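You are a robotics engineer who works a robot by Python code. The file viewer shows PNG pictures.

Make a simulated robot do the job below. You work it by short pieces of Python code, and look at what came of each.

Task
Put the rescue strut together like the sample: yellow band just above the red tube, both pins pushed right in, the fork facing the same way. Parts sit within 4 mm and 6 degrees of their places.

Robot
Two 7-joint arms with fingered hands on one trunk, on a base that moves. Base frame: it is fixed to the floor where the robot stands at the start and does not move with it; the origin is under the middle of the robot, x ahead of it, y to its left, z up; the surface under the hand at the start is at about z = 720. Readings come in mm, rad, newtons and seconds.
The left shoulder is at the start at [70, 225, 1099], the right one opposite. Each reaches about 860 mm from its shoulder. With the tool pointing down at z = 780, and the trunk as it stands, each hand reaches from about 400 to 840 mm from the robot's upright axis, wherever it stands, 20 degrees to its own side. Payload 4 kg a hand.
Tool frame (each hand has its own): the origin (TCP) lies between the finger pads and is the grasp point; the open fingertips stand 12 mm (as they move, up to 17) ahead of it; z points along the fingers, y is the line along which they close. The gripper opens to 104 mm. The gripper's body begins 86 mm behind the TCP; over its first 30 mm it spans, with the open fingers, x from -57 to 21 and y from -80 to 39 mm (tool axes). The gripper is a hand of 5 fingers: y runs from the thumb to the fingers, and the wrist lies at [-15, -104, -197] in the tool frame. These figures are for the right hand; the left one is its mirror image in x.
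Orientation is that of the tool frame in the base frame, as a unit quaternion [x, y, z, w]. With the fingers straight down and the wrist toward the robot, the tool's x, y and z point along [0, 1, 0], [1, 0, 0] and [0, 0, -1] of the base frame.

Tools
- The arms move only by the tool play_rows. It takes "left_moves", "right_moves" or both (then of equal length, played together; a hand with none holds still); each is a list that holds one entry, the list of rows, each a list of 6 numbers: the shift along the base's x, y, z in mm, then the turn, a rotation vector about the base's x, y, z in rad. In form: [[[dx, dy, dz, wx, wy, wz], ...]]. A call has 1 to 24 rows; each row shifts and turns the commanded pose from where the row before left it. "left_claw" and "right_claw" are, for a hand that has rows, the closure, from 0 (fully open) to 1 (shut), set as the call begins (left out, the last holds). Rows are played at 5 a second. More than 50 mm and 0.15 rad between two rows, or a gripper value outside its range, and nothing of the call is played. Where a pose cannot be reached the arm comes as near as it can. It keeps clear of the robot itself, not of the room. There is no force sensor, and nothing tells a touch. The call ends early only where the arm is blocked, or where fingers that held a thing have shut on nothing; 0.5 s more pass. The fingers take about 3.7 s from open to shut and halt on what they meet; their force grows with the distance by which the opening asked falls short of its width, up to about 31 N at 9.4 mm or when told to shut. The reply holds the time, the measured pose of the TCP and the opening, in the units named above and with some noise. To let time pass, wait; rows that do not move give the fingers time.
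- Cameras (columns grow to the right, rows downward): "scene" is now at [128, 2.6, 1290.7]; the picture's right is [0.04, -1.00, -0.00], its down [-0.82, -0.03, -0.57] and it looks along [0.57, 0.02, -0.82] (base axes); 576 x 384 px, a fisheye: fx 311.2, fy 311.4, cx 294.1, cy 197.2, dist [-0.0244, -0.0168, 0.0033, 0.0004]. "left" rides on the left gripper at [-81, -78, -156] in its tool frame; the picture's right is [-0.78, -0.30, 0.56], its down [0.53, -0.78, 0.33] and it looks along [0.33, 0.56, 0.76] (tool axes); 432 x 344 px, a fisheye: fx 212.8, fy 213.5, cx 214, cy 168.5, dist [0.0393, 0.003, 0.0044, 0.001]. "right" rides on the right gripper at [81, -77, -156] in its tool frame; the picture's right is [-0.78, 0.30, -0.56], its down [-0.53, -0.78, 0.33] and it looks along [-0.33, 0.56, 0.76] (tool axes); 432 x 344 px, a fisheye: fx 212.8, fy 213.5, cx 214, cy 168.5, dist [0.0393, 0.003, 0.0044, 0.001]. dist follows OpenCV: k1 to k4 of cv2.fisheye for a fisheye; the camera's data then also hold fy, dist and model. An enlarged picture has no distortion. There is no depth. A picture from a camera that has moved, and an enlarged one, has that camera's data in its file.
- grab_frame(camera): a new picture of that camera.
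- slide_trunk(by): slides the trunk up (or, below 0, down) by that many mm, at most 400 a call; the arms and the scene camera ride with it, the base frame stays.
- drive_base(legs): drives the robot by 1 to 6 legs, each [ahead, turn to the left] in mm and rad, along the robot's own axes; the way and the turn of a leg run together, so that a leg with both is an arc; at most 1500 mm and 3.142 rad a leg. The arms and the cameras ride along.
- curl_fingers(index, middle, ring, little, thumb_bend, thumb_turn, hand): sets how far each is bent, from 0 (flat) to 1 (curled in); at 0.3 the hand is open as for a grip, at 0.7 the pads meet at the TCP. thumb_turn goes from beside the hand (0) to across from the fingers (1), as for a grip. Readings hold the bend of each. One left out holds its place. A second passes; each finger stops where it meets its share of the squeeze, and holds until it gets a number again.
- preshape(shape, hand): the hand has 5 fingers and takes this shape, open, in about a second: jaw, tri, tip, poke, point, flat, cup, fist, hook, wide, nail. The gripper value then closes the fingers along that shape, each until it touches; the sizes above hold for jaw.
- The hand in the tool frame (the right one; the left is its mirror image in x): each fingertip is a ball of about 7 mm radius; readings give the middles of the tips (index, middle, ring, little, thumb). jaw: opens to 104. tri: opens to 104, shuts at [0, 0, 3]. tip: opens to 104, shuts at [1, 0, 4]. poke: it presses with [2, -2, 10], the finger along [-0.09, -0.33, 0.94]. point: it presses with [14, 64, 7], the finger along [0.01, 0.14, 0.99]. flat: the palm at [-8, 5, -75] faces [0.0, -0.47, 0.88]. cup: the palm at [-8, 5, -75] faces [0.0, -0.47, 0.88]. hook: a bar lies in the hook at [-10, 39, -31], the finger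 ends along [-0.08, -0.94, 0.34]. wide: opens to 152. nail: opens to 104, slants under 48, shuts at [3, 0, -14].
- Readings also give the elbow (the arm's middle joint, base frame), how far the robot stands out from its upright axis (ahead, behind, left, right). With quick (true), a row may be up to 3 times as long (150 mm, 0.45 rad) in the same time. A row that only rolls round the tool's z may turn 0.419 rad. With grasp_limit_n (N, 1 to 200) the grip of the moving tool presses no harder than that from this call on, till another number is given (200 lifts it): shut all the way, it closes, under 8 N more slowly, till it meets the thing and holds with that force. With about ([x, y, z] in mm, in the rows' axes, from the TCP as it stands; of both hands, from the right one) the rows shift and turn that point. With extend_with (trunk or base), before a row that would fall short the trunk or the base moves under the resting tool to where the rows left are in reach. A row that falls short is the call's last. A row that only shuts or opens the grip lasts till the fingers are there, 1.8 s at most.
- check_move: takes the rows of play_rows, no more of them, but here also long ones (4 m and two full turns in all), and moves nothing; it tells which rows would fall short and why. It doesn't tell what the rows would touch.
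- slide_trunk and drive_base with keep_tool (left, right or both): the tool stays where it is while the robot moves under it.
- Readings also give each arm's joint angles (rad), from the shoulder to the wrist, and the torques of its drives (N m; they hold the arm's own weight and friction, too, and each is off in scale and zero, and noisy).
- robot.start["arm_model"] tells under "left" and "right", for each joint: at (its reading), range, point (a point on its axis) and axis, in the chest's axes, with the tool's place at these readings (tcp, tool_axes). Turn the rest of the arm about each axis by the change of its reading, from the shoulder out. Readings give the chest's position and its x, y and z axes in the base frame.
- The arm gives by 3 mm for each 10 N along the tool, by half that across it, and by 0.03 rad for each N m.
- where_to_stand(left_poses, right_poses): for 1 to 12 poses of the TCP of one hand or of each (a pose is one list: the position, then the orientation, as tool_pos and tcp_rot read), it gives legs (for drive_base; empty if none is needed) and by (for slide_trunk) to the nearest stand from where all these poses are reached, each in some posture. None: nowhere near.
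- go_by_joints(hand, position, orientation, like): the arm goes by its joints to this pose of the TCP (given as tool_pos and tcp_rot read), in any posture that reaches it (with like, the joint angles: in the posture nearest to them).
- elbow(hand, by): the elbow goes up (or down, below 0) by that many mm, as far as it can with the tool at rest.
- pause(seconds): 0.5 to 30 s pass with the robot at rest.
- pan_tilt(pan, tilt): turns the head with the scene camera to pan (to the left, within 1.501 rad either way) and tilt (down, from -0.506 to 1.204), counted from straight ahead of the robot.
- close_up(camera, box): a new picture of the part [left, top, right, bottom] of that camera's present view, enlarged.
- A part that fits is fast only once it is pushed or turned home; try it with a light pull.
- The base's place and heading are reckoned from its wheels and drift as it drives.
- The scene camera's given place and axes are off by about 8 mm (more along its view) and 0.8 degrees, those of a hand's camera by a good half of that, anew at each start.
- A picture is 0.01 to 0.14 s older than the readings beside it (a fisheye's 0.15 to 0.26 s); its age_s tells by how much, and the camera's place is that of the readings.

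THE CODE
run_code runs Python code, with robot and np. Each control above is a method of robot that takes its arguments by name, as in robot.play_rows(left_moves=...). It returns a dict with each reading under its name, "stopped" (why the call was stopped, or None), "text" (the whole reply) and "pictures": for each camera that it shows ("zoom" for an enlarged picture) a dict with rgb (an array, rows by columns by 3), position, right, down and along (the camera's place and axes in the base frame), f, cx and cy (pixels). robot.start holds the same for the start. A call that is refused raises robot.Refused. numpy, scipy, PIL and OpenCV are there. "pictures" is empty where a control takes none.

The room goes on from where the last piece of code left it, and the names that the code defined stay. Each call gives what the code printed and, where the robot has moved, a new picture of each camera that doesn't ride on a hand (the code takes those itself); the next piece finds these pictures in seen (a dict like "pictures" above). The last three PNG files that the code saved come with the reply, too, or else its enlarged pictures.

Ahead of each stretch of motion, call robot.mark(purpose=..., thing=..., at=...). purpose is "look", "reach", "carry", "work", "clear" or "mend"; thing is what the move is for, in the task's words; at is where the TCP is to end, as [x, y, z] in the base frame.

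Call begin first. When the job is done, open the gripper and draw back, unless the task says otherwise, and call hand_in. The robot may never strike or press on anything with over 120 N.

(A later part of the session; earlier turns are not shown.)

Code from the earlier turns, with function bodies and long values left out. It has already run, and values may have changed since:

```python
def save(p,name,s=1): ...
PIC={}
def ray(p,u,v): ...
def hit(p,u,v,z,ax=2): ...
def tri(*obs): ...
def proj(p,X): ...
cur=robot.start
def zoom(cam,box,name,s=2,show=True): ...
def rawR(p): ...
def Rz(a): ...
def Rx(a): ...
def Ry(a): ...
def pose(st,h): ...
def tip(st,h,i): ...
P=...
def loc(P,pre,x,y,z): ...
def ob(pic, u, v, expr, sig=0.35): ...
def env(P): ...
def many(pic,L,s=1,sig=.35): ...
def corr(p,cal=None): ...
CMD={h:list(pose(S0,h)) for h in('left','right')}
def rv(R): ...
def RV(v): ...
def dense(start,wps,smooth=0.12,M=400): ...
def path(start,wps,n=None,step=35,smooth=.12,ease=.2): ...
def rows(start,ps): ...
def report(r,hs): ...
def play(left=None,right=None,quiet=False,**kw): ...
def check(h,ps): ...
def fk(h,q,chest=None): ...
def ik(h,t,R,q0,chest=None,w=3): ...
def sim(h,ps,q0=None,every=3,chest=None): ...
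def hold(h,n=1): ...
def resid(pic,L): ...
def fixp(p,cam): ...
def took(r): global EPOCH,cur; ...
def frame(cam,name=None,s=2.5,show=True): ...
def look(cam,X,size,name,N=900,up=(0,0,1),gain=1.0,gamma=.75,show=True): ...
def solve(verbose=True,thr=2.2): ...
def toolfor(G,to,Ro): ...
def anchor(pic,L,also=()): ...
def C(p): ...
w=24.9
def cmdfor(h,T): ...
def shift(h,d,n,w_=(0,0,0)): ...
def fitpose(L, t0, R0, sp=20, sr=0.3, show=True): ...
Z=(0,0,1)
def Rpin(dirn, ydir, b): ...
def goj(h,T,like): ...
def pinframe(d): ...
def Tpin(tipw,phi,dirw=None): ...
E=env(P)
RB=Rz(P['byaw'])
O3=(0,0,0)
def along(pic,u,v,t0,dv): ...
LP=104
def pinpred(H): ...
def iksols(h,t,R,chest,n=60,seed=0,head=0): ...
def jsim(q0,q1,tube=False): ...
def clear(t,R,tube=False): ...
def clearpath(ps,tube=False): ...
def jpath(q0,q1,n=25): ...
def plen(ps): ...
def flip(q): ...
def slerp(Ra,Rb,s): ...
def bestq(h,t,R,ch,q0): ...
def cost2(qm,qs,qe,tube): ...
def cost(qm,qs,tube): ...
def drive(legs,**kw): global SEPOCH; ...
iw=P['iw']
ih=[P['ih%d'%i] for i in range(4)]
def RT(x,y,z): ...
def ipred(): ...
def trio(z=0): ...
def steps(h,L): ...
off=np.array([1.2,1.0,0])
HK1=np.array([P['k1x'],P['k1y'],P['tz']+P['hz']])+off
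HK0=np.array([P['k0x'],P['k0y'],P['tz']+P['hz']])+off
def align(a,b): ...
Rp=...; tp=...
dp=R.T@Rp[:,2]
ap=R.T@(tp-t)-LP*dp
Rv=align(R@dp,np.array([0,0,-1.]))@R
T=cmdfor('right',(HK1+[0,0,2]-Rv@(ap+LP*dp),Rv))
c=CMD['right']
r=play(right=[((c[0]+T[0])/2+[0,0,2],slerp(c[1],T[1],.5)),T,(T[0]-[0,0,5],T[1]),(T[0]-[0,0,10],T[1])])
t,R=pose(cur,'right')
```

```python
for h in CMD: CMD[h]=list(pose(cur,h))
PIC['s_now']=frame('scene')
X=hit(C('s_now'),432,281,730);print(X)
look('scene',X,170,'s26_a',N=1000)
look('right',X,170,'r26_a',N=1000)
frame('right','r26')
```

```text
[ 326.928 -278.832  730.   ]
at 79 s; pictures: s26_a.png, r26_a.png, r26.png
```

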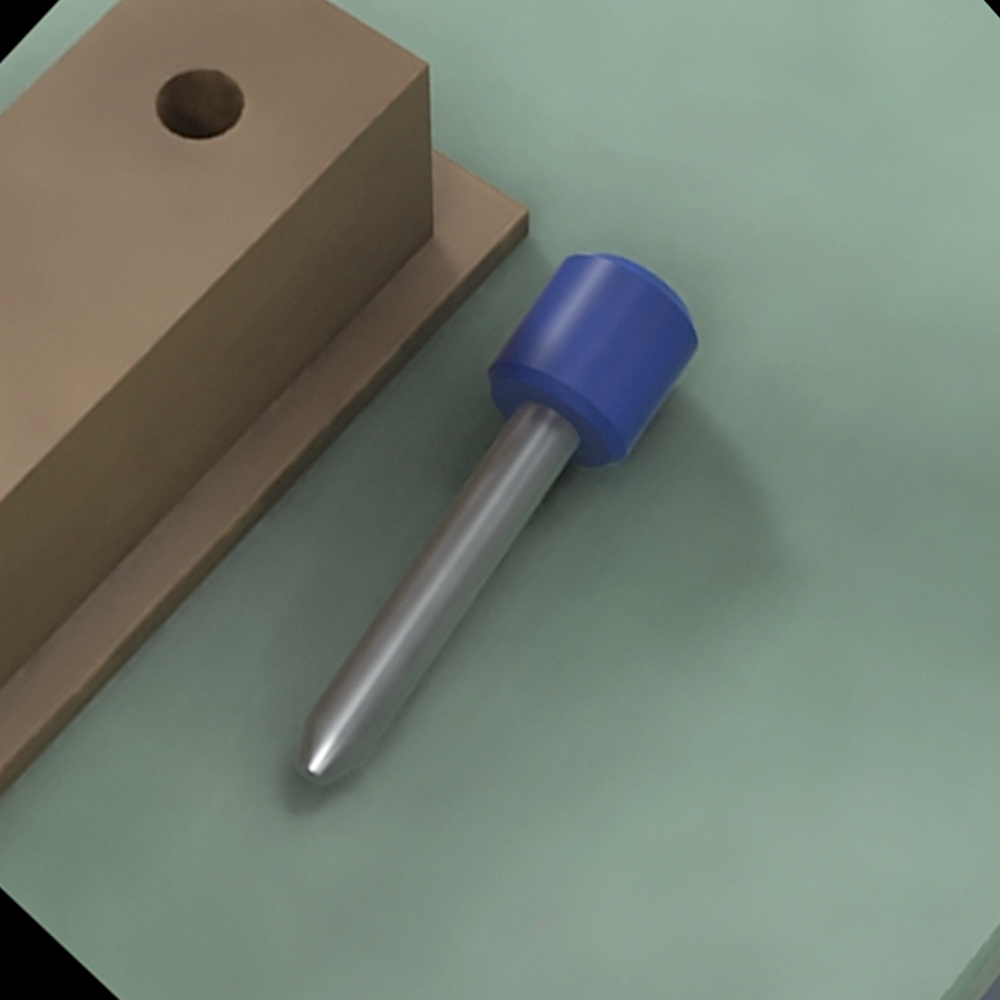

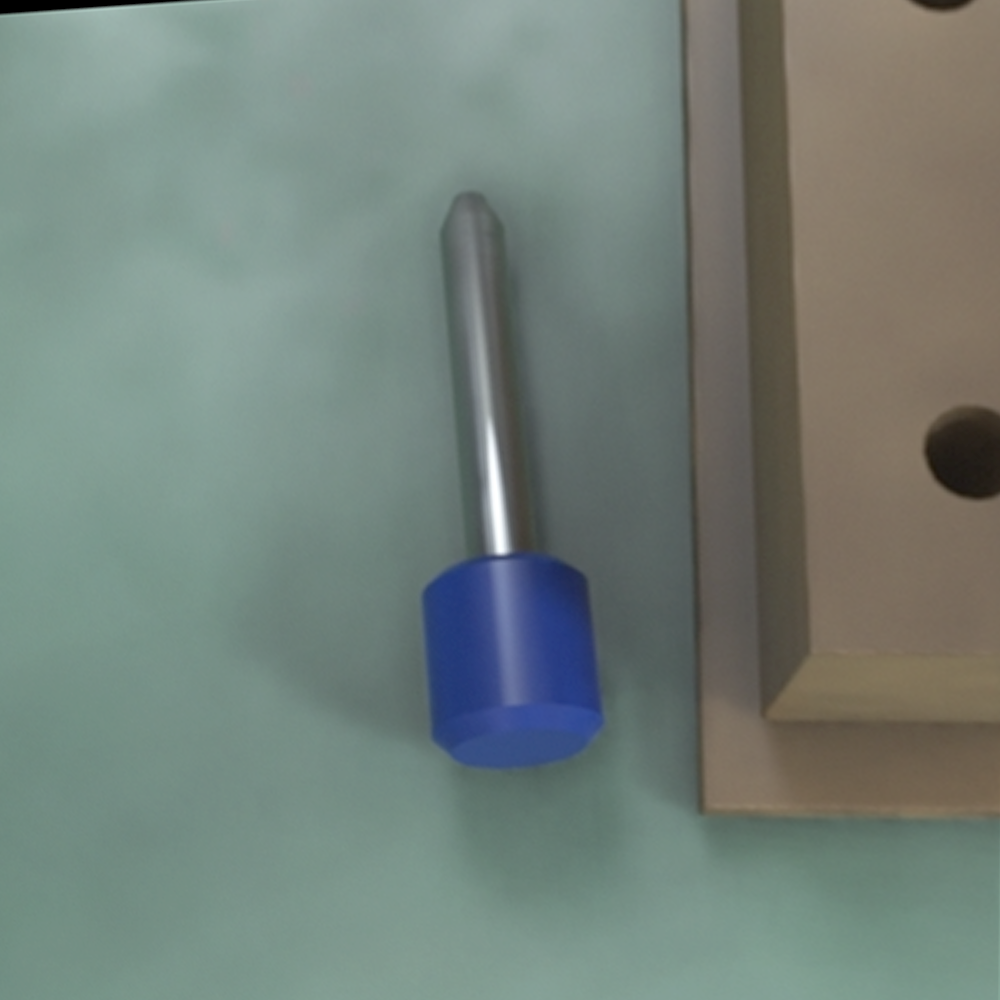

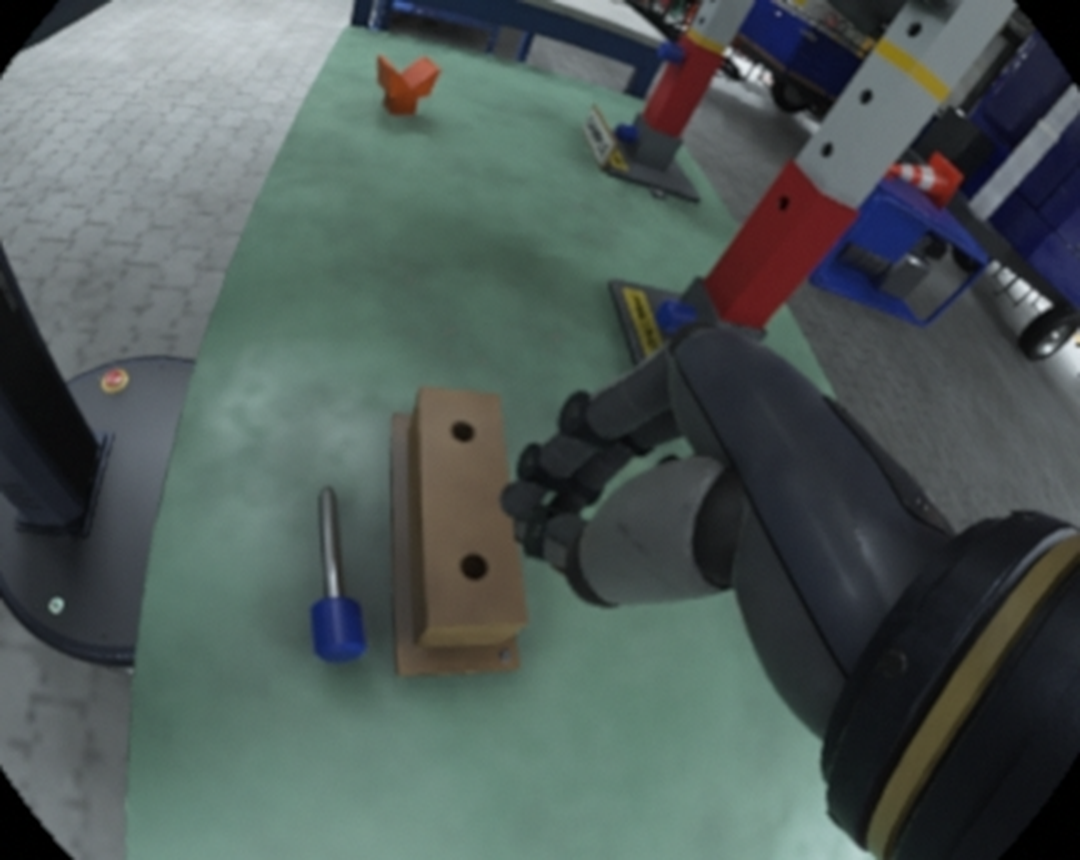

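```python
Hc=lambda x,y,z:E['H'](x,y,z)+off
anchor('s26_a',[(200,104,HK1),(429,66,Hc(-P['ha'],-P['hb'],P['hz']))])
anchor('r26_a',[(809,652,Hc(-P['ha'],-P['hb'],P['hz']))])
tp,Rp=fitpose([('s26_a',316,771,O3),('s26_a',337,742,(0,0,-9.5)),('s26_a',548,428,(0,0,-76)),('s26_a',632,303,O3,Z),('r26_a',470,196,O3),('r26_a',472.5,233,(0,0,-9.5)),('r26_a',501,550,O3,Z),('r26_a',520,747,(0,0,-104))],np.array([323,-222,725.]),Rpin([-.1,.99,-.12],[-1,0,0],0))
dl=Rp[:,2]; KL=tp-90.5*dl; print('tip',tp,'dir',dl,'knob',KL)
print('block corner',Hc(-P['ha'],-P['hb'],P['hz']),'plate corner',tri((C('s26_a'),529,211),(C('r26_a'),703,808)))
t,R=pose(PIC['r8_a']['st'],'right')
for a,b in [((750,210),(455,720)),((104,403),(280,18))]:
    X,e=tri((C('s8_a'),*a),(C('r8_a'),*b)); print(R.T@(X-t),e)
t,R=pose(PIC['r24_a']['st'],'right')
for a,b in [((286,302),(188,66)),((315,416),(204,229)),((568,274),(487,454))]:
    X,e=tri((C('s24_a'),*a),(C('r24_a'),*b)); print(R.T@(X-t),e)
for b in (38,50):
  for rho in (0,10):
    Rk3=Rpin(dl,[-np.cos(np.radians(rho)),0,np.sin(np.radians(rho))],np.radians(b)); Tk3=(KL-Rk3@[-.5,-1,3.5],Rk3)
    print(b,rho); pp=path(CMD['right'],[(Tk3[0]+[0,-30,50],Rk3),Tk3],n=22); sim('right',pp,every=21); check('right',pp)
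```

```text
s26_a shift [0.874 0.418 0.208] spread [0.59 0.59]
r26_a shift [ 1.68  -0.967  0.082] spread [0.]
res mm [1.91 1.43 0.36 0.31 0.82 0.89 0.19 0.25] sd [0.167 0.133 0.359 0.028 0.297 0.031]
tip [ 323.107 -219.145  724.676] dir [-0.082  0.995 -0.087] knob [ 330.569 -309.198  732.55 ]
block corner [ 371.18  -317.166  777.328] plate corner (array([ 361.167, -331.757,  726.479]), [0.1, 0.1])
[ 10.914 -44.479 -21.641] [0.2, 0.2]
[ 17.668  36.177 -12.467] [0.6, 0.6]
[ 19.415  35.037 -35.556] [0.1, 0.1]
[ 18.909  32.017 -10.104] [0.0, 0.0]
[ 11.732 -18.75  -20.613] [0.1, 0.1]
38 0
0 [ 0.26  1.26 -0.25  1.88  2.03 -1.31 -0.76] e0.0 elb [ 114. -537. 1002.] wr [ 409. -443. 1029.]
18 [ 0.36  1.11 -0.52  1.62  2.01 -2.01 -3.  ] e14.2 elb [ 140. -516.  960.] wr [ 442. -452.  926.]
19 [ 0.33  1.06 -0.48  1.63  1.95 -2.01 -3.  ] e19.0 elb [ 140. -508.  944.] wr [ 441. -438.  913.]
20 [ 0.3   1.02 -0.47  1.62  1.91 -2.01 -3.  ] e19.6 elb [ 140. -500.  931.] wr [ 441. -429.  898.]
21 [ 0.29  0.99 -0.46  1.62  1.88 -2.01 -3.  ] e19.7 elb [ 140. -495.  923.] wr [ 441. -424.  890.]
right hand would fall short: row 19, 20 (row 19: joint 6, 7 at its end (1 is at the shoulder); short by 10.0 mm and 0.07 rad; another posture of the arm reaches the last pose; with extend_with the robot looks for a place from which the rows are in reach)
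right fingertips at the last pose, as now bent (base frame): [[326.0, -317.0, 726.0], [325.0, -305.0, 739.0], [341.0, -341.0, 795.0], [341.0, -337.0, 806.0], [334.0, -312.0, 733.0]]
38 10
0 [ 0.26  1.26 -0.25  1.88  2.03 -1.31 -0.76] e0.0 elb [ 114. -537. 1002.] wr [ 409. -443. 1029.]
18 [ 0.64  1.14 -0.92  1.49  2.16 -2.01 -3.  ] e8.8 elb [ 170. -517.  983.] wr [ 464. -456.  903.]
19 [ 0.57  1.09 -0.85  1.49  2.1  -2.01 -3.  ] e11.8 elb [ 170. -510.  966.] wr [ 463. -443.  888.]
20 [ 0.53  1.05 -0.8   1.48  2.05 -2.01 -3.  ] e11.4 elb [ 171. -503.  952.] wr [ 463. -435.  874.]
21 [ 0.51  1.02 -0.78  1.47  2.03 -2.01 -3.  ] e11.1 elb [ 171. -498.  944.] wr [ 463. -430.  865.]
right hand would fall short: row 19 (row 19: joint 6, 7 at its end (1 is at the shoulder); short by 7.0 mm and 0.035 rad; another posture of the arm reaches the last pose; with extend_with the robot looks for a place from which the rows are in reach)
right fingertips at the last pose, as now bent (base frame): [[325.0, -317.0, 727.0], [326.0, -305.0, 740.0], [351.0, -340.0, 792.0], [354.0, -336.0, 804.0], [334.0, -312.0, 733.0]]
50 0
0 [ 0.26  1.26 -0.26  1.88  2.03 -1.31 -0.76] e0.0 elb [ 115. -537. 1002.] wr [ 409. -442. 1030.]
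21 [ 0.42  1.06 -0.64  1.67  1.82 -1.94 -2.93] e0.0 elb [ 153. -506.  947.] wr [ 443. -404.  905.]
every row is in reach
right fingertips at the last pose, as now bent (base frame): [[326.0, -317.0, 729.0], [325.0, -303.0, 738.0], [340.0, -326.0, 801.0], [340.0, -320.0, 811.0], [334.0, -311.0, 735.0]]
50 10
0 [ 0.26  1.26 -0.26  1.88  2.03 -1.32 -0.76] e0.0 elb [ 115. -537. 1002.] wr [ 409. -443. 1029.]
21 [ 0.71  1.07 -1.05  1.53  1.99 -1.94 -2.91] e0.0 elb [ 190. -505.  972.] wr [ 470. -403.  884.]
every row is in reach
right fingertips at the last pose, as now bent (base frame): [[325.0, -317.0, 730.0], [326.0, -303.0, 739.0], [351.0, -325.0, 799.0], [353.0, -319.0, 809.0], [334.0, -311.0, 734.0]]
at 79 s; pictures: scene
```

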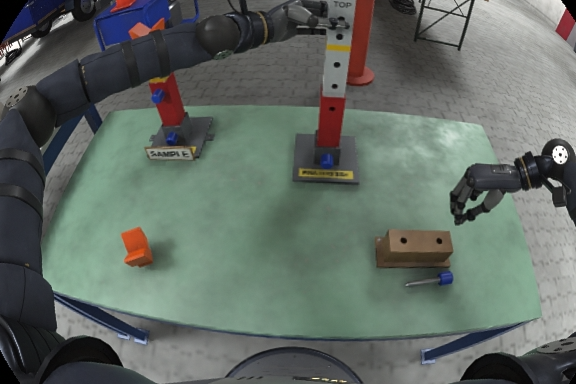

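```python
H2=RT(-w,0,-29.8)
def mkB(b,rho):
    y0=np.cross(dl,[0,0,1]);y0/=np.linalg.norm(y0)
    R=Rpin(dl,y0*np.cos(rho)+np.cross(y0,dl)*np.sin(rho),-b); return R
b3=np.radians(55); Rk3=mkB(b3,np.radians(8)); print(Rk3, Rk3.T@dl)
Tk3=(KL-Rk3@[-.5,1,3.5],Rk3)
pp=path(CMD['right'],[(Tk3[0]+[-8,-20,55],Rk3),Tk3],n=16); q=sim('right',pp,every=5)
for n,X in dict(itip=(9,24,4),mtip=(-9.6,24,4),ttip=(0,-26,2),idip=(18,36,-12),ipip=(19,40,-35),mpip=(-1,52,-36),ringk=(-38,15,-20),littlek=(-58,15,-30),tdip=(-11,-37,-21),palm=(-58,-60,-110)).items(): print(n,(Tk3[0]+Rk3@X).round())
dp=Rk3.T@dl; ap=np.array([-.5,-1,3.5])-14*dp
for ph in (90,110,130):
    Tp=Tpin(H2-RB@[15,0,0],np.radians(ph)); Ti=Tpin(H2+RB@[76,0,0],np.radians(ph))
    pc=path(Tk3,[(Tk3[0]+[-5,-10,90],Rk3),Tp],n=20); print(ph,Tp[1][:,2],plen(pc)); q2=sim('right',pc,q,every=7); sim('right',path(Tp,[Ti],n=3),q2)
    check('right',[pp[8],Tk3]+pc+[Ti])
```

```text
[[-0.152  0.986  0.073]
 [ 0.858  0.094  0.51 ]
 [ 0.496  0.139 -0.86 ]] [ 0.823 -0.     0.576]
0 [ 0.22  1.29 -0.24  1.9   2.03 -1.26 -0.72] e0.0 elb [ 109. -540. 1009.] wr [ 403. -443. 1029.]
5 [-0.54  1.15  0.45  2.06  1.89 -1.07 -0.48] e0.0 elb [  18. -529.  979.] wr [ 321. -463.  990.]
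10 [-0.82  0.83  0.67  2.21  1.64 -0.92 -0.2 ] e0.0 elb [ -77. -476.  941.] wr [ 233. -460.  950.]
15 [-0.8   0.7   0.47  2.17  1.44 -0.77 -0.15] e0.0 elb [ -95. -445.  914.] wr [ 214. -434.  883.]
itip [ 352. -299.  740.]
mtip [ 355. -315.  731.]
ttip [ 304. -312.  730.]
idip [ 361. -298.  760.]
ipip [ 363. -308.  781.]
mpip [ 378. -325.  773.]
ringk [ 348. -352.  736.]
littlek [ 351. -374.  735.]
tdip [ 293. -334.  743.]
palm [ 271. -422.  793.]
90 [0.591 0.812 0.   ] (400, np.float64(2.29))
0 [-0.81  0.71  0.51  2.2   1.45 -0.78 -0.13] e0.0 elb [ -96. -448.  918.] wr [ 214. -435.  895.]
7 [-0.51  0.95  0.38  2.35  1.27 -0.97  1.1 ] e0.0 elb [  -6. -497.  927.] wr [ 276. -381.  987.]
14 [ 0.17  0.61 -0.16  2.25  1.02 -1.34  2.33] e0.0 elb [ 133. -411.  833.] wr [ 359. -276.  998.]
19 [ 0.32  0.32 -0.25  2.16  0.86 -1.45  2.85] e0.0 elb [ 185. -325.  805.] wr [ 394. -213. 1006.]
0 [ 0.38  0.31 -0.25  2.06  0.87 -1.43  2.81] e0.0 elb [ 204. -320.  812.] wr [ 422. -213. 1006.]
2 [ 0.52  0.27 -0.27  1.81  0.89 -1.39  2.71] e0.0 elb [ 245. -307.  831.] wr [ 485. -214. 1006.]
every row is in reach
right fingertips at the last pose, as now bent (base frame): [[623.0, -66.0, 897.0], [610.0, -56.0, 897.0], [558.0, -100.0, 909.0], [547.0, -97.0, 910.0], [616.0, -63.0, 905.0]]
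110 [ 0.59   0.763 -0.281] (402, np.float64(2.09))
0 [-0.81  0.71  0.5   2.2   1.45 -0.78 -0.13] e0.0 elb [ -96. -447.  918.] wr [ 214. -435.  894.]
7 [-0.49  0.85  0.39  2.43  1.09 -1.06  1.12] e0.0 elb [ -14. -478.  903.] wr [ 261. -365.  993.]
14 [ 0.26  0.44 -0.2   2.34  0.69 -1.69  2.29] e0.0 elb [ 166. -361.  814.] wr [ 348. -234. 1031.]
19 [ 0.44  0.14 -0.29  2.17  0.53 -1.87  2.73] e0.0 elb [ 226. -265.  811.] wr [ 395. -168. 1053.]
0 [ 0.49  0.13 -0.28  2.07  0.53 -1.83  2.7 ] e0.0 elb [ 241. -263.  819.] wr [ 423. -169. 1053.]
2 [ 0.62  0.12 -0.27  1.83  0.54 -1.73  2.62] e0.0 elb [ 275. -258.  842.] wr [ 486. -170. 1053.]
every row is in reach
right fingertips at the last pose, as now bent (base frame): [[623.0, -68.0, 898.0], [609.0, -59.0, 895.0], [558.0, -95.0, 922.0], [546.0, -92.0, 922.0], [615.0, -62.0, 905.0]]
130 [ 0.587  0.62  -0.529] (403, np.float64(1.93))
0 [-0.81  0.71  0.5   2.2   1.45 -0.78 -0.13] e0.0 elb [ -96. -447.  918.] wr [ 214. -435.  894.]
7 [-0.47  0.76  0.38  2.5   0.93 -1.13  1.09] e0.0 elb [ -20. -458.  882.] wr [ 248. -349.  995.]
9 [-0.18  0.69  0.13  2.51  0.72 -1.38  1.46] e2.8 elb [  43. -435.  845.] wr [ 272. -304. 1008.]
10 [-0.05  0.62  0.02  2.51  0.63 -1.52  1.62] e1.7 elb [  76. -416.  829.] wr [ 283. -280. 1016.]
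14 [ 0.33  0.26 -0.29  2.38  0.3  -1.96  2.11] e0.0 elb [ 191. -305.  802.] wr [ 337. -187. 1050.]
19 [ 0.73  0.31 -0.66  2.12  0.54 -2.01  2.94] e0.0 elb [ 292. -314.  872.] wr [ 396. -110. 1082.]
0 [ 0.77  0.31 -0.65  2.03  0.54 -1.95  2.89] e0.0 elb [ 301. -312.  880.] wr [ 424. -110. 1082.]
2 [ 0.86  0.27 -0.65  1.78  0.55 -1.83  2.79] e0.0 elb [ 322. -302.  900.] wr [ 487. -111. 1082.]
right hand would fall short: row 11, 12, 13, 14, 15, 16, 17, 18, 19, 20, 21, 22, 23 (row 11: joint 4, 5 at its end (1 is at the shoulder); short by 9.0 mm and 0.052 rad; another posture of the arm reaches the last pose; with extend_with the robot looks for a place from which the rows are in reach)
right fingertips at the last pose, as now bent (base frame): [[624.0, -69.0, 901.0], [610.0, -61.0, 895.0], [559.0, -86.0, 933.0], [547.0, -84.0, 932.0], [616.0, -61.0, 906.0]]
at 79 s; pictures: scene
```

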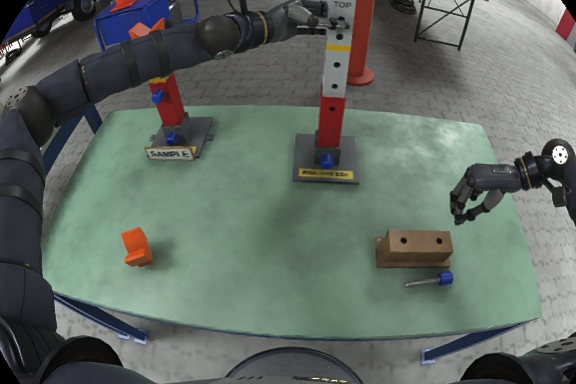

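```python
robot.mark(purpose='carry',thing='inner tube with the yellow band',at=[659,-64,990])
ipred()
r=play(left=shift('left',[0,-.3,-45],5,(.003,0,0))); ipred()
t,R=pose(cur,'left'); assert abs(t[2]-CMD['left'][0][2])<3
r=play(left=shift('left',[0,0,-58.5],7)); ipred(); print(r['left_fingertips'])
look('scene',RT(-20,0,-5),95,'s27_b',N=1000)
look('right',RT(-10,-10,-5),115,'r27_b',N=1000)
look('left',RT(-40,0,-15),130,'l27_b',N=800)
```

```text
pred [ 1.054 -0.477 -4.387] [-0.007 -0.002 -0.001]
t 81.0 stopped None chest [-1.3, 0.6, 1098.2] base [-2.4, 1.1, -0.004]
left [ 657.9  -64.2 1049.5] err [-1.4  0.  -0.5] [-0.002 -0.001  0.001] open 29.2 
  q [1.522, 0.531, -1.618, 1.485, -2.255, 0.023, -0.981] elbow [359.4, 376.9, 1082.1] 
  tq [19.47, -1.42, 10.31, 0.8, -0.02, -1.47, -0.1]
pred [ -0.169  -0.626 -49.888] [-0.005 -0.003 -0.   ]
t 82.6 stopped None chest [-1.4, 0.6, 1098.2] base [-2.5, 1.1, -0.004]
left [661.  -66.3 990.3] err [ 1.7 -2.1 -1.2] [-0.003  0.     0.   ] open 29.2 
  q [1.367, 0.51, -1.56, 1.433, -2.313, -0.019, -1.052] elbow [360.9, 370.2, 1037.8] 
  tq [19.82, -1.27, 9.53, 1.87, 0.16, -1.58, -0.06]
pred [   2.796   -2.847 -109.087] [-0.007 -0.002 -0.001]
[[-5.5, 23.0, 4.1], [11.6, 22.9, 4.4], [27.1, 20.5, 0.4], [41.7, 22.8, -12.4], [0.1, -28.8, 2.9]]
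at 83 s; pictures: scene, s27_b.png, r27_b.png, l27_b.png
```

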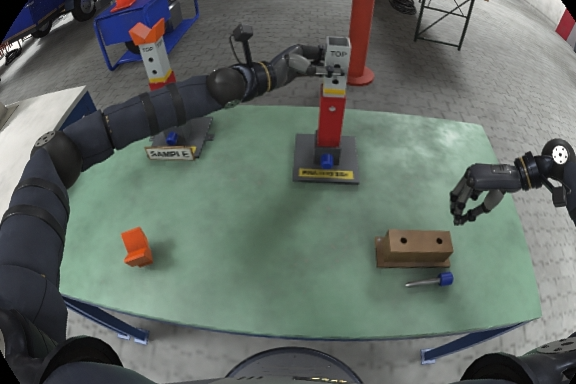

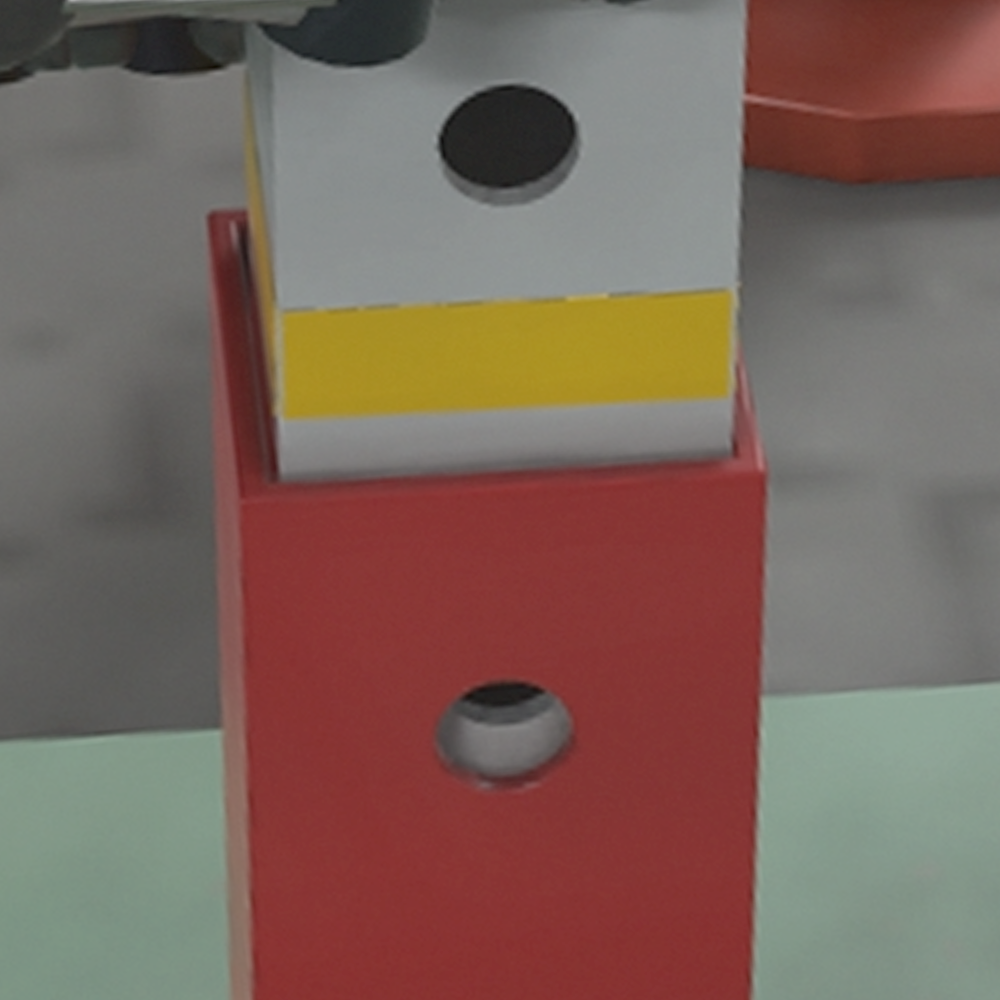

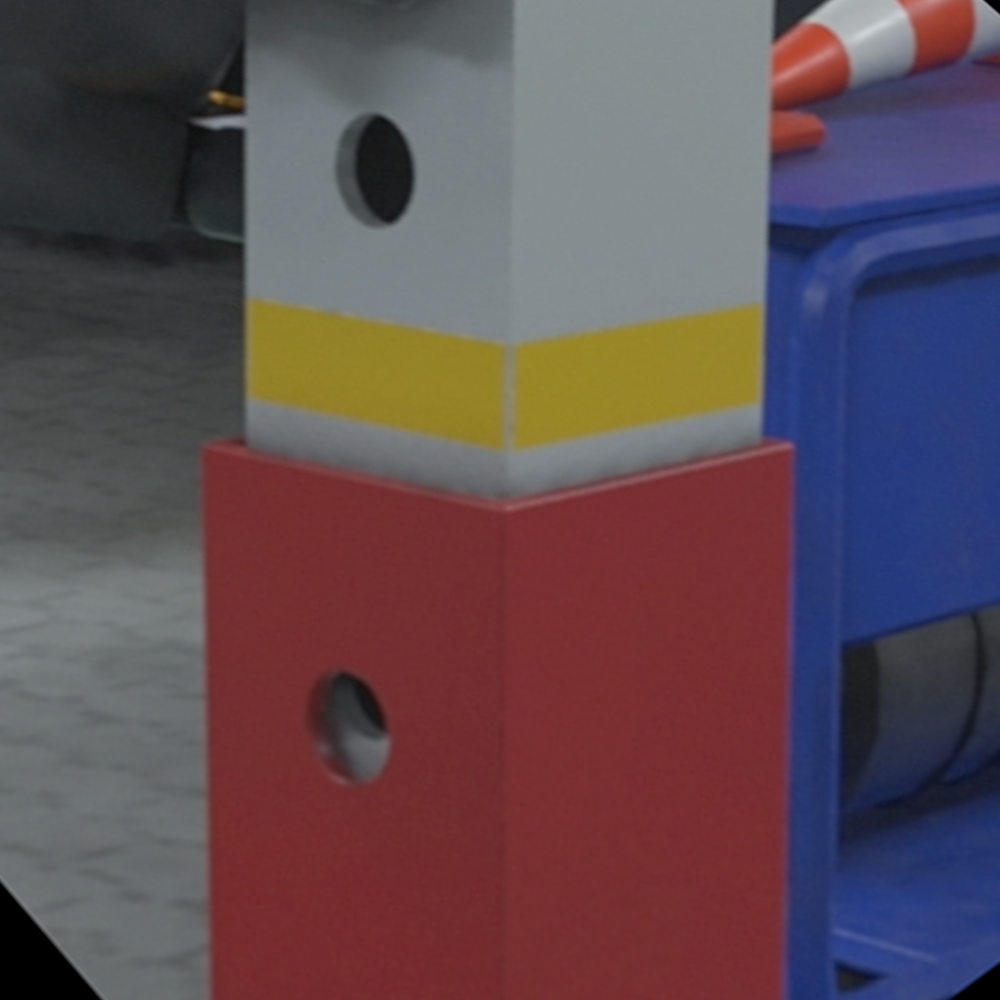

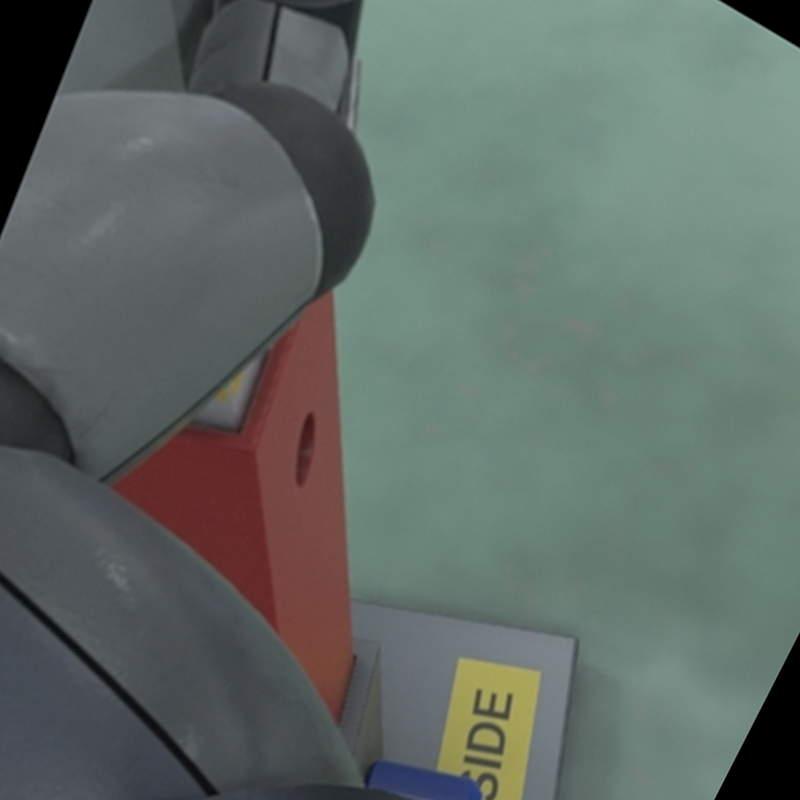

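```python
def height(pic,red,inner):
    a=hit(C(pic),*red,RT(-w,0,0)[0],0); b=hit(C(pic),*inner,RT(-iw,0,0)[0],0); print(pic,'inner hole above red hole by',b[2]-a[2]-(ih[2]-ih[1]),'dy',b[1]-a[1],a-H2)
height('s27_b',(505,735),(509.5,145)); height('r27_b',(349,727),(375,170))
look('left',RT(-10,10,70),150,'l27_a',N=900)
look('scene',RT(0,20,50),150,'s27_a',N=900)
```

```text
s27_b inner hole above red hole by 5.861812611862916 dy -0.78568226681044 [ 0.    -0.014  0.31 ]
r27_b inner hole above red hole by 4.839004470268975 dy -1.3652700294939564 [ 0.    -0.174 -1.202]
at 83 s; pictures: l27_a.png, s27_a.png
```

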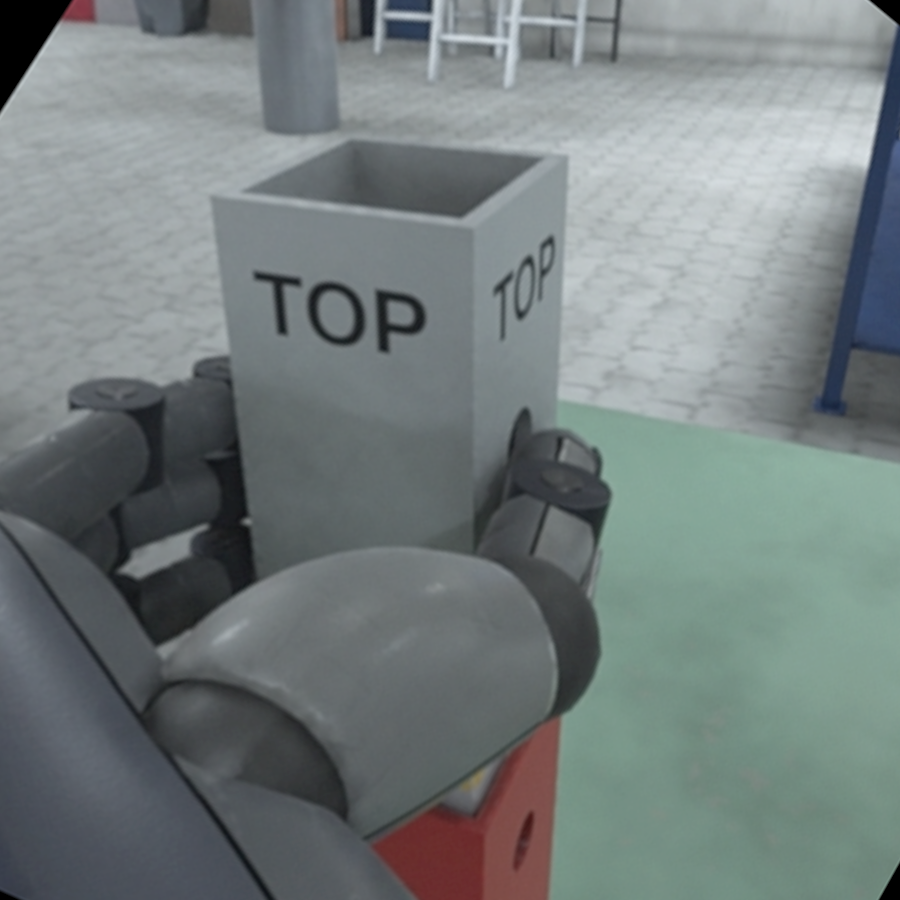

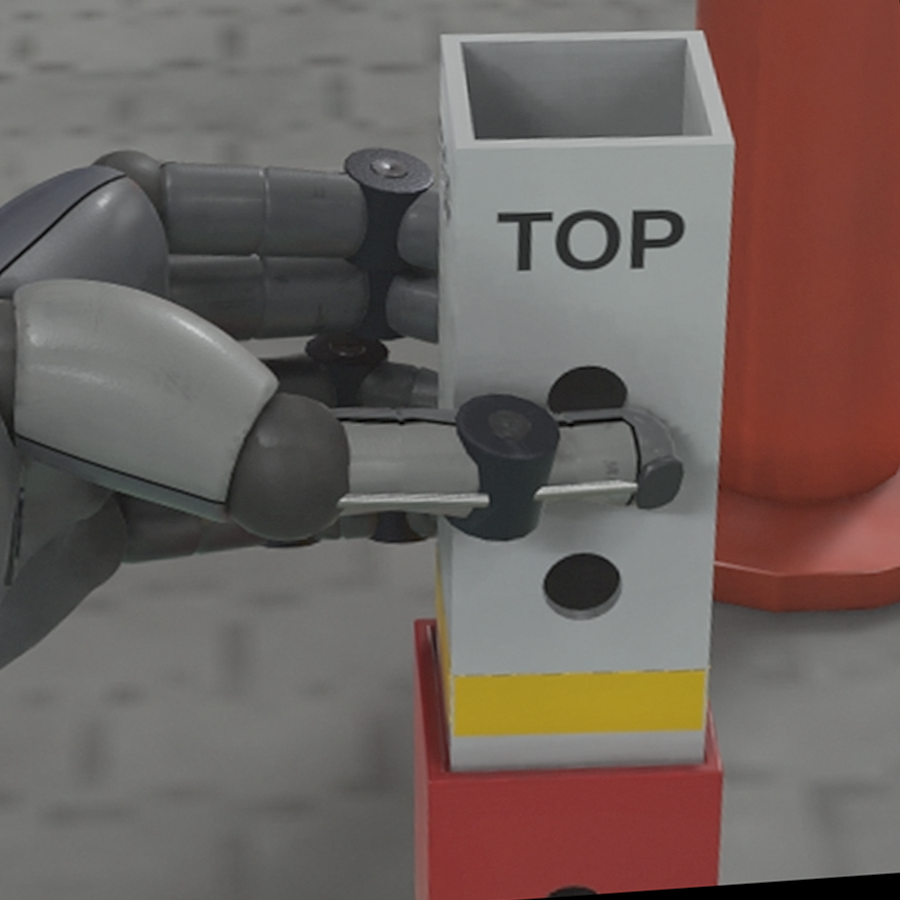

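```python
r=play(left=shift('left',[-.5,.8,-4.6],2)); ipred()
look('scene',RT(-20,0,-5),95,'s27_b',N=1000)
look('right',RT(-10,-10,-5),115,'r27_b',N=1000)
```

```text
t 83.3 stopped None chest [-1.3, 0.6, 1098.1] base [-2.5, 1.1, -0.004]
left [660.  -65.3 986. ] err [ 1.2 -1.9 -0.9] [-0.002 -0.001  0.001] open 29.2 
  q [1.349, 0.511, -1.548, 1.435, -2.32, -0.019, -1.063] elbow [358.4, 370.6, 1031.9] 
  tq [19.6, -0.93, 9.97, 1.51, 0.0, -1.62, -0.07]
pred [   1.95    -1.689 -113.388] [-0.005 -0.003 -0.   ]
at 83 s; pictures: scene, s27_b.png, r27_b.png
```

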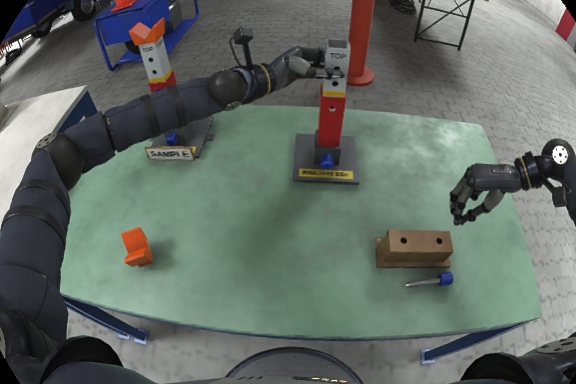

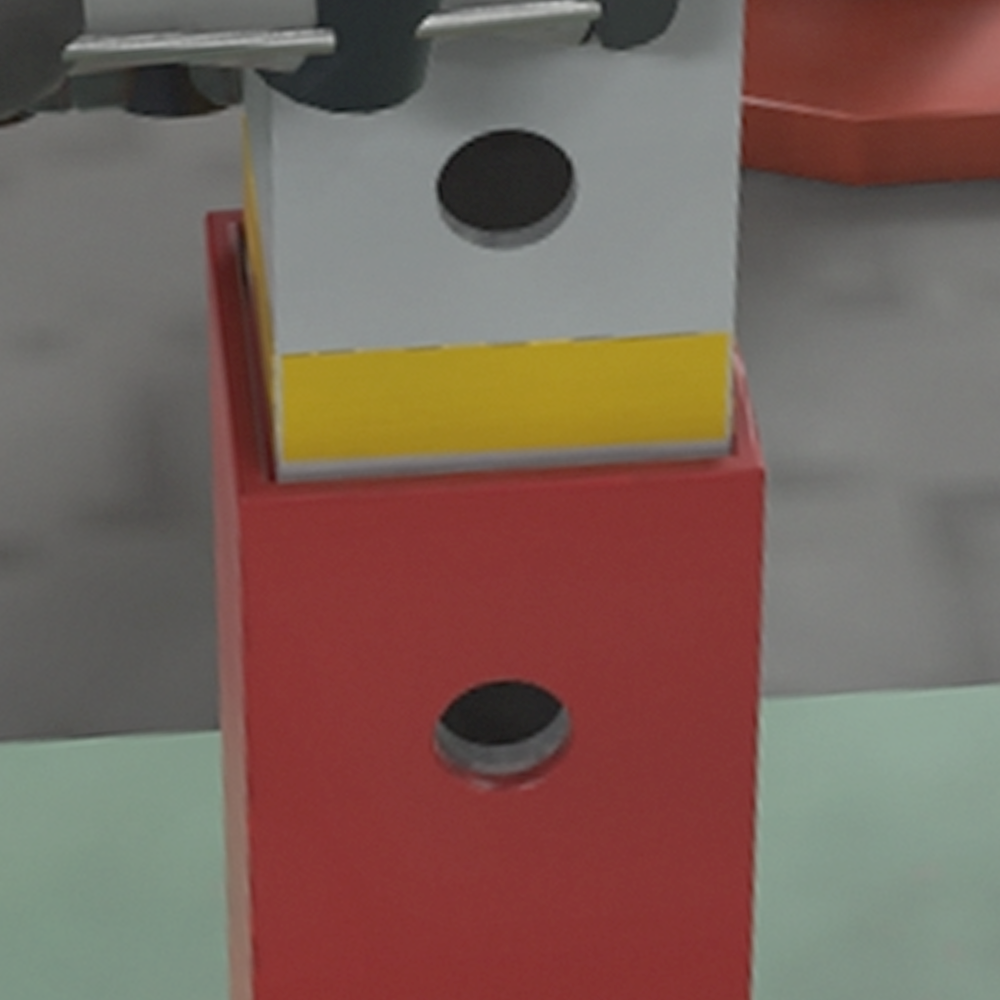

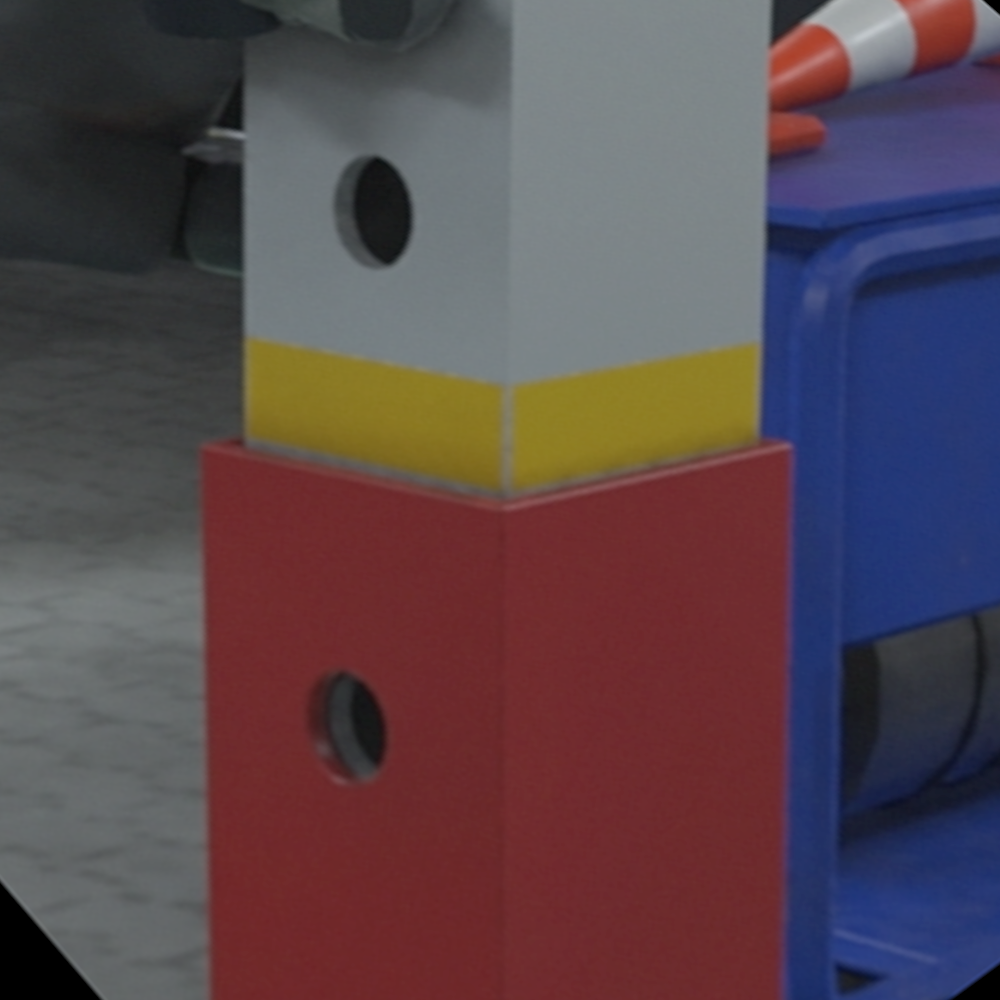

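```python
height('s27_b',(502.5,735),(506.5,189)); height('r27_b',(347,728),(373.5,212))
Tk3=(KL-Rk3@[-.5,1.5,3.5],Rk3)
robot.mark(purpose='mend',thing='upper pin',at=[float(x) for x in Tk3[0]])
pp=path(CMD['right'],[(Tk3[0]+[-6,-22,65],Rk3),(Tk3[0]+[-4,-17,27],Rk3)],n=15,smooth=.25)
r=play(right=pp,right_claw=0.62); print(r['right_fingertips'])
look('scene',KL+[5,10,15],170,'s28_a',N=1000)
look('right',KL+[5,20,10],160,'r28_a',N=1000)
```

```text
s27_b inner hole above red hole by 1.0609909139645026 dy -0.7551621188855577 [0.    0.228 0.332]
r27_b inner hole above red hole by 0.23977948601012145 dy -1.4102270105846628 [ 0.     0.157 -1.385]
t 87.3 stopped None chest [-1.4, 0.5, 1097.9] base [-2.5, 1.1, -0.004]
right [ 327.1 -330.2  762.1] err [ 2.34  -2.506 -0.498] [ 0.    -0.001 -0.003] open 38.0 
  q [-0.838, 0.716, 0.593, 2.196, 1.524, -0.831, -0.159] elbow [-101.7, -448.1, 922.4] 
  tq [0.21, 6.3, 5.49, 5.14, 0.42, 0.62, 0.08]
[[9.2, 27.6, 4.9], [-9.0, 25.1, 4.1], [-24.8, -7.7, -55.3], [-35.9, -7.8, -62.8], [-0.3, -27.1, 3.0]]
at 87 s; pictures: scene, s28_a.png, r28_a.png
```

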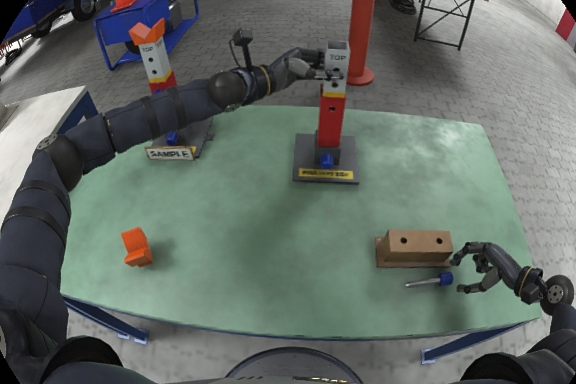

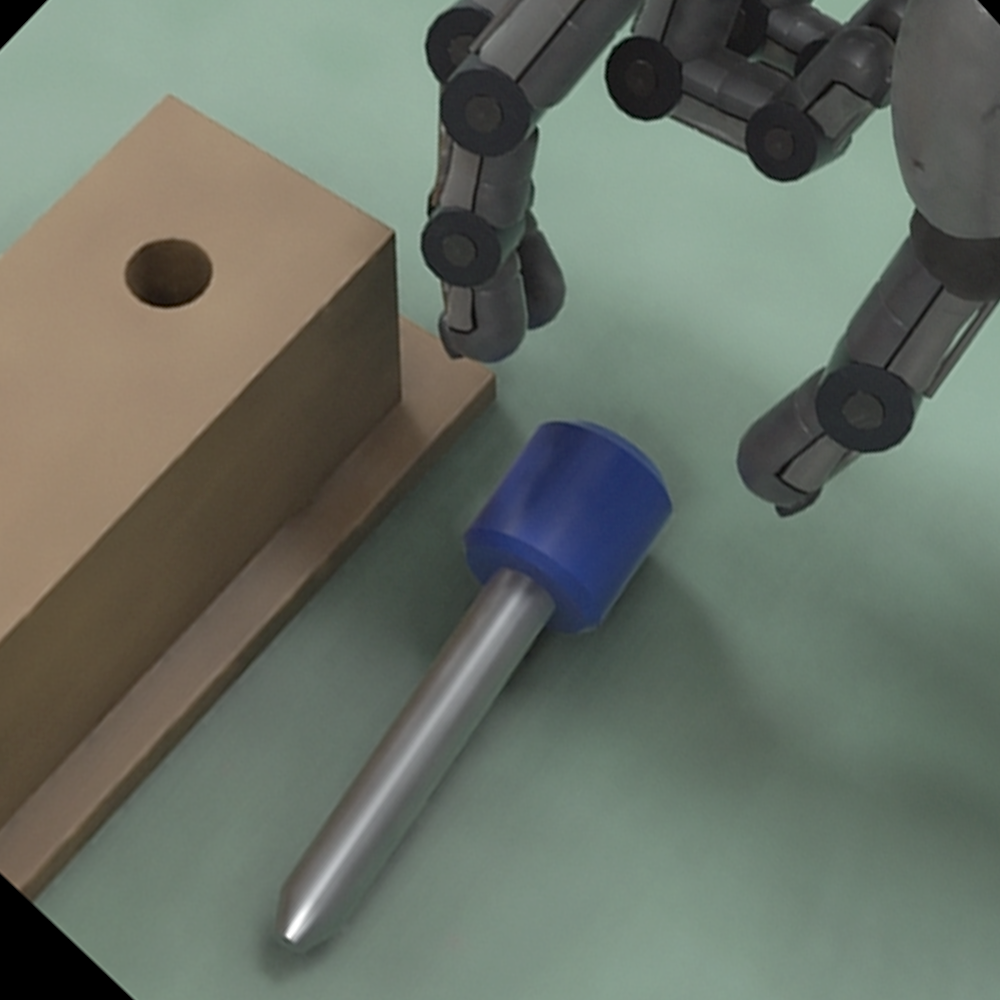

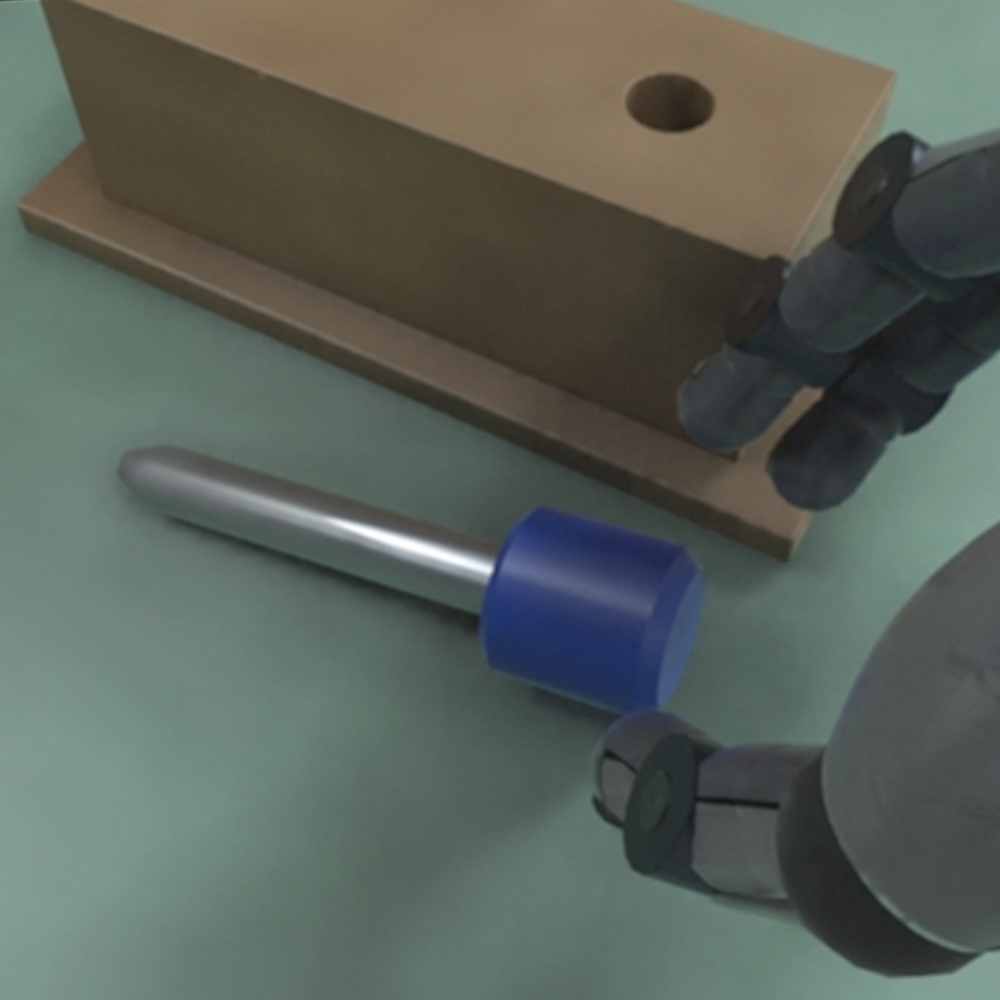

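```python
anchor('s28_a',[(169,272,HK1),(395,233,Hc(-P['ha'],-P['hb'],P['hz'])),(169,94,Hc(P['ha'],-P['hb'],P['hz']))])
anchor('r28_a',[(670,102,HK1),(897,73,Hc(P['ha'],-P['hb'],P['hz']))])
t,R=pose(cur,'right'); ds=[]
for i,a,b in [(0,(490,324),(721,406)),(1,(529,291),(812,466)),(4,(778,462),(645,762))]:
    X,e=tri((C('s28_a'),*a),(C('r28_a'),*b)); ds.append(X-tip(cur,'right',i)); print(i,X,e,ds[-1])
for a,b in [((458,249),(752,304)),((863,410),(654,798)),((496,377),(791,541))]:
    X,e=tri((C('s28_a'),*a),(C('r28_a'),*b)); print(X,e,R.T@(X-t))
tp,Rp=fitpose([('s28_a',313,908,(0,0,-9.5)),('s28_a',523,594,(0,0,-77)),('s28_a',607,466,O3,Z),('r28_a',162,480,(0,0,-9.5)),('r28_a',490,576,O3,Z),('r28_a',681,637,(0,0,-106))],tp,Rp)
print(tp,Rp[:,2],along('s28_a',523,594,tp,Rp[:,2]),along('r28_a',681,637,tp,Rp[:,2]),along('r28_a',516,586,tp,Rp[:,2]),along('r28_a',660,630,tp,Rp[:,2]),along('s28_a',291,938,tp,Rp[:,2]))
```

```text
s28_a shift [0.844 0.267 0.297] spread [0.82 0.58 0.24]
r28_a shift [0.099 0.899 0.455] spread [0.57 0.57]
0 [ 351.243 -316.665  766.73 ] [0.1, 0.1] [-2.069  0.666  0.416]
1 [ 353.703 -331.456  758.112] [0.1, 0.1] [0.207 2.089 0.47 ]
4 [ 299.993 -328.55   755.512] [0.1, 0.1] [-0.656  2.834 -0.074]
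[ 357.619 -316.547  782.581] [0.3, 0.3] [17.282 34.194 -8.328]
[ 287.803 -333.288  775.561] [0.0, 0.0] [  9.868 -37.144 -16.062]
[ 360.633 -331.159  727.172] [0.1, 0.1] [-23.1   28.09  31.98]
res mm [0.33 0.34 0.13 0.26 0.42 0.06] sd [0.304 0.164 0.526 0.026 0.298 0.03 ]
[ 322.042 -217.75   723.708] [-0.079  0.993 -0.111] -76.7048019250915 -105.93980473042396 -77.91294030055727 -102.47236064464371 -3.485068830003143
at 87 s; pictures: none, as the robot has not moved
```

```python
dl=Rp[:,2]; KL=tp-90.3*dl; fo=np.mean(ds,0)
Rk3=mkB(np.radians(53),np.radians(7)); Tk3=(KL-fo-Rk3@[0,2,4],Rk3); print(KL,Tk3[0])
T=cmdfor('right',Tk3)
r=play(right=path(CMD['right'],[T],n=4)); print(r['right_fingertips'])
t,R=pose(cur,'right'); print('knob in tool',R.T@(KL-fo-t))
look('scene',KL+[5,-5,8],110,'s29_a',N=1000)
look('right',KL+[5,5,5],110,'r29_a',N=1000)
```

```text
[ 329.187 -307.411  733.736] [ 327.822 -311.529  736.648]
t 88.6 stopped None chest [-0.3, 0.1, 1097.8] base [-2.5, 1.1, -0.005]
right [ 325.2 -313.2  739.7] err [-0.282 -4.177  2.553] [-0.002 -0.006 -0.011] open 38.0 
  q [-0.808, 0.7, 0.49, 2.187, 1.44, -0.789, -0.127] elbow [-97.6, -443.4, 911.8] 
  tq [0.47, 5.22, 3.76, 7.3, 0.75, 0.94, 0.15]
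[[9.2, 27.6, 4.9], [-8.9, 21.8, 3.3], [-24.8, -7.7, -55.3], [-35.9, -7.8, -62.8], [-0.3, -27.1, 3.0]]
knob in tool [-0.447  4.32   7.662]
at 89 s; pictures: scene, s29_a.png, r29_a.png
```

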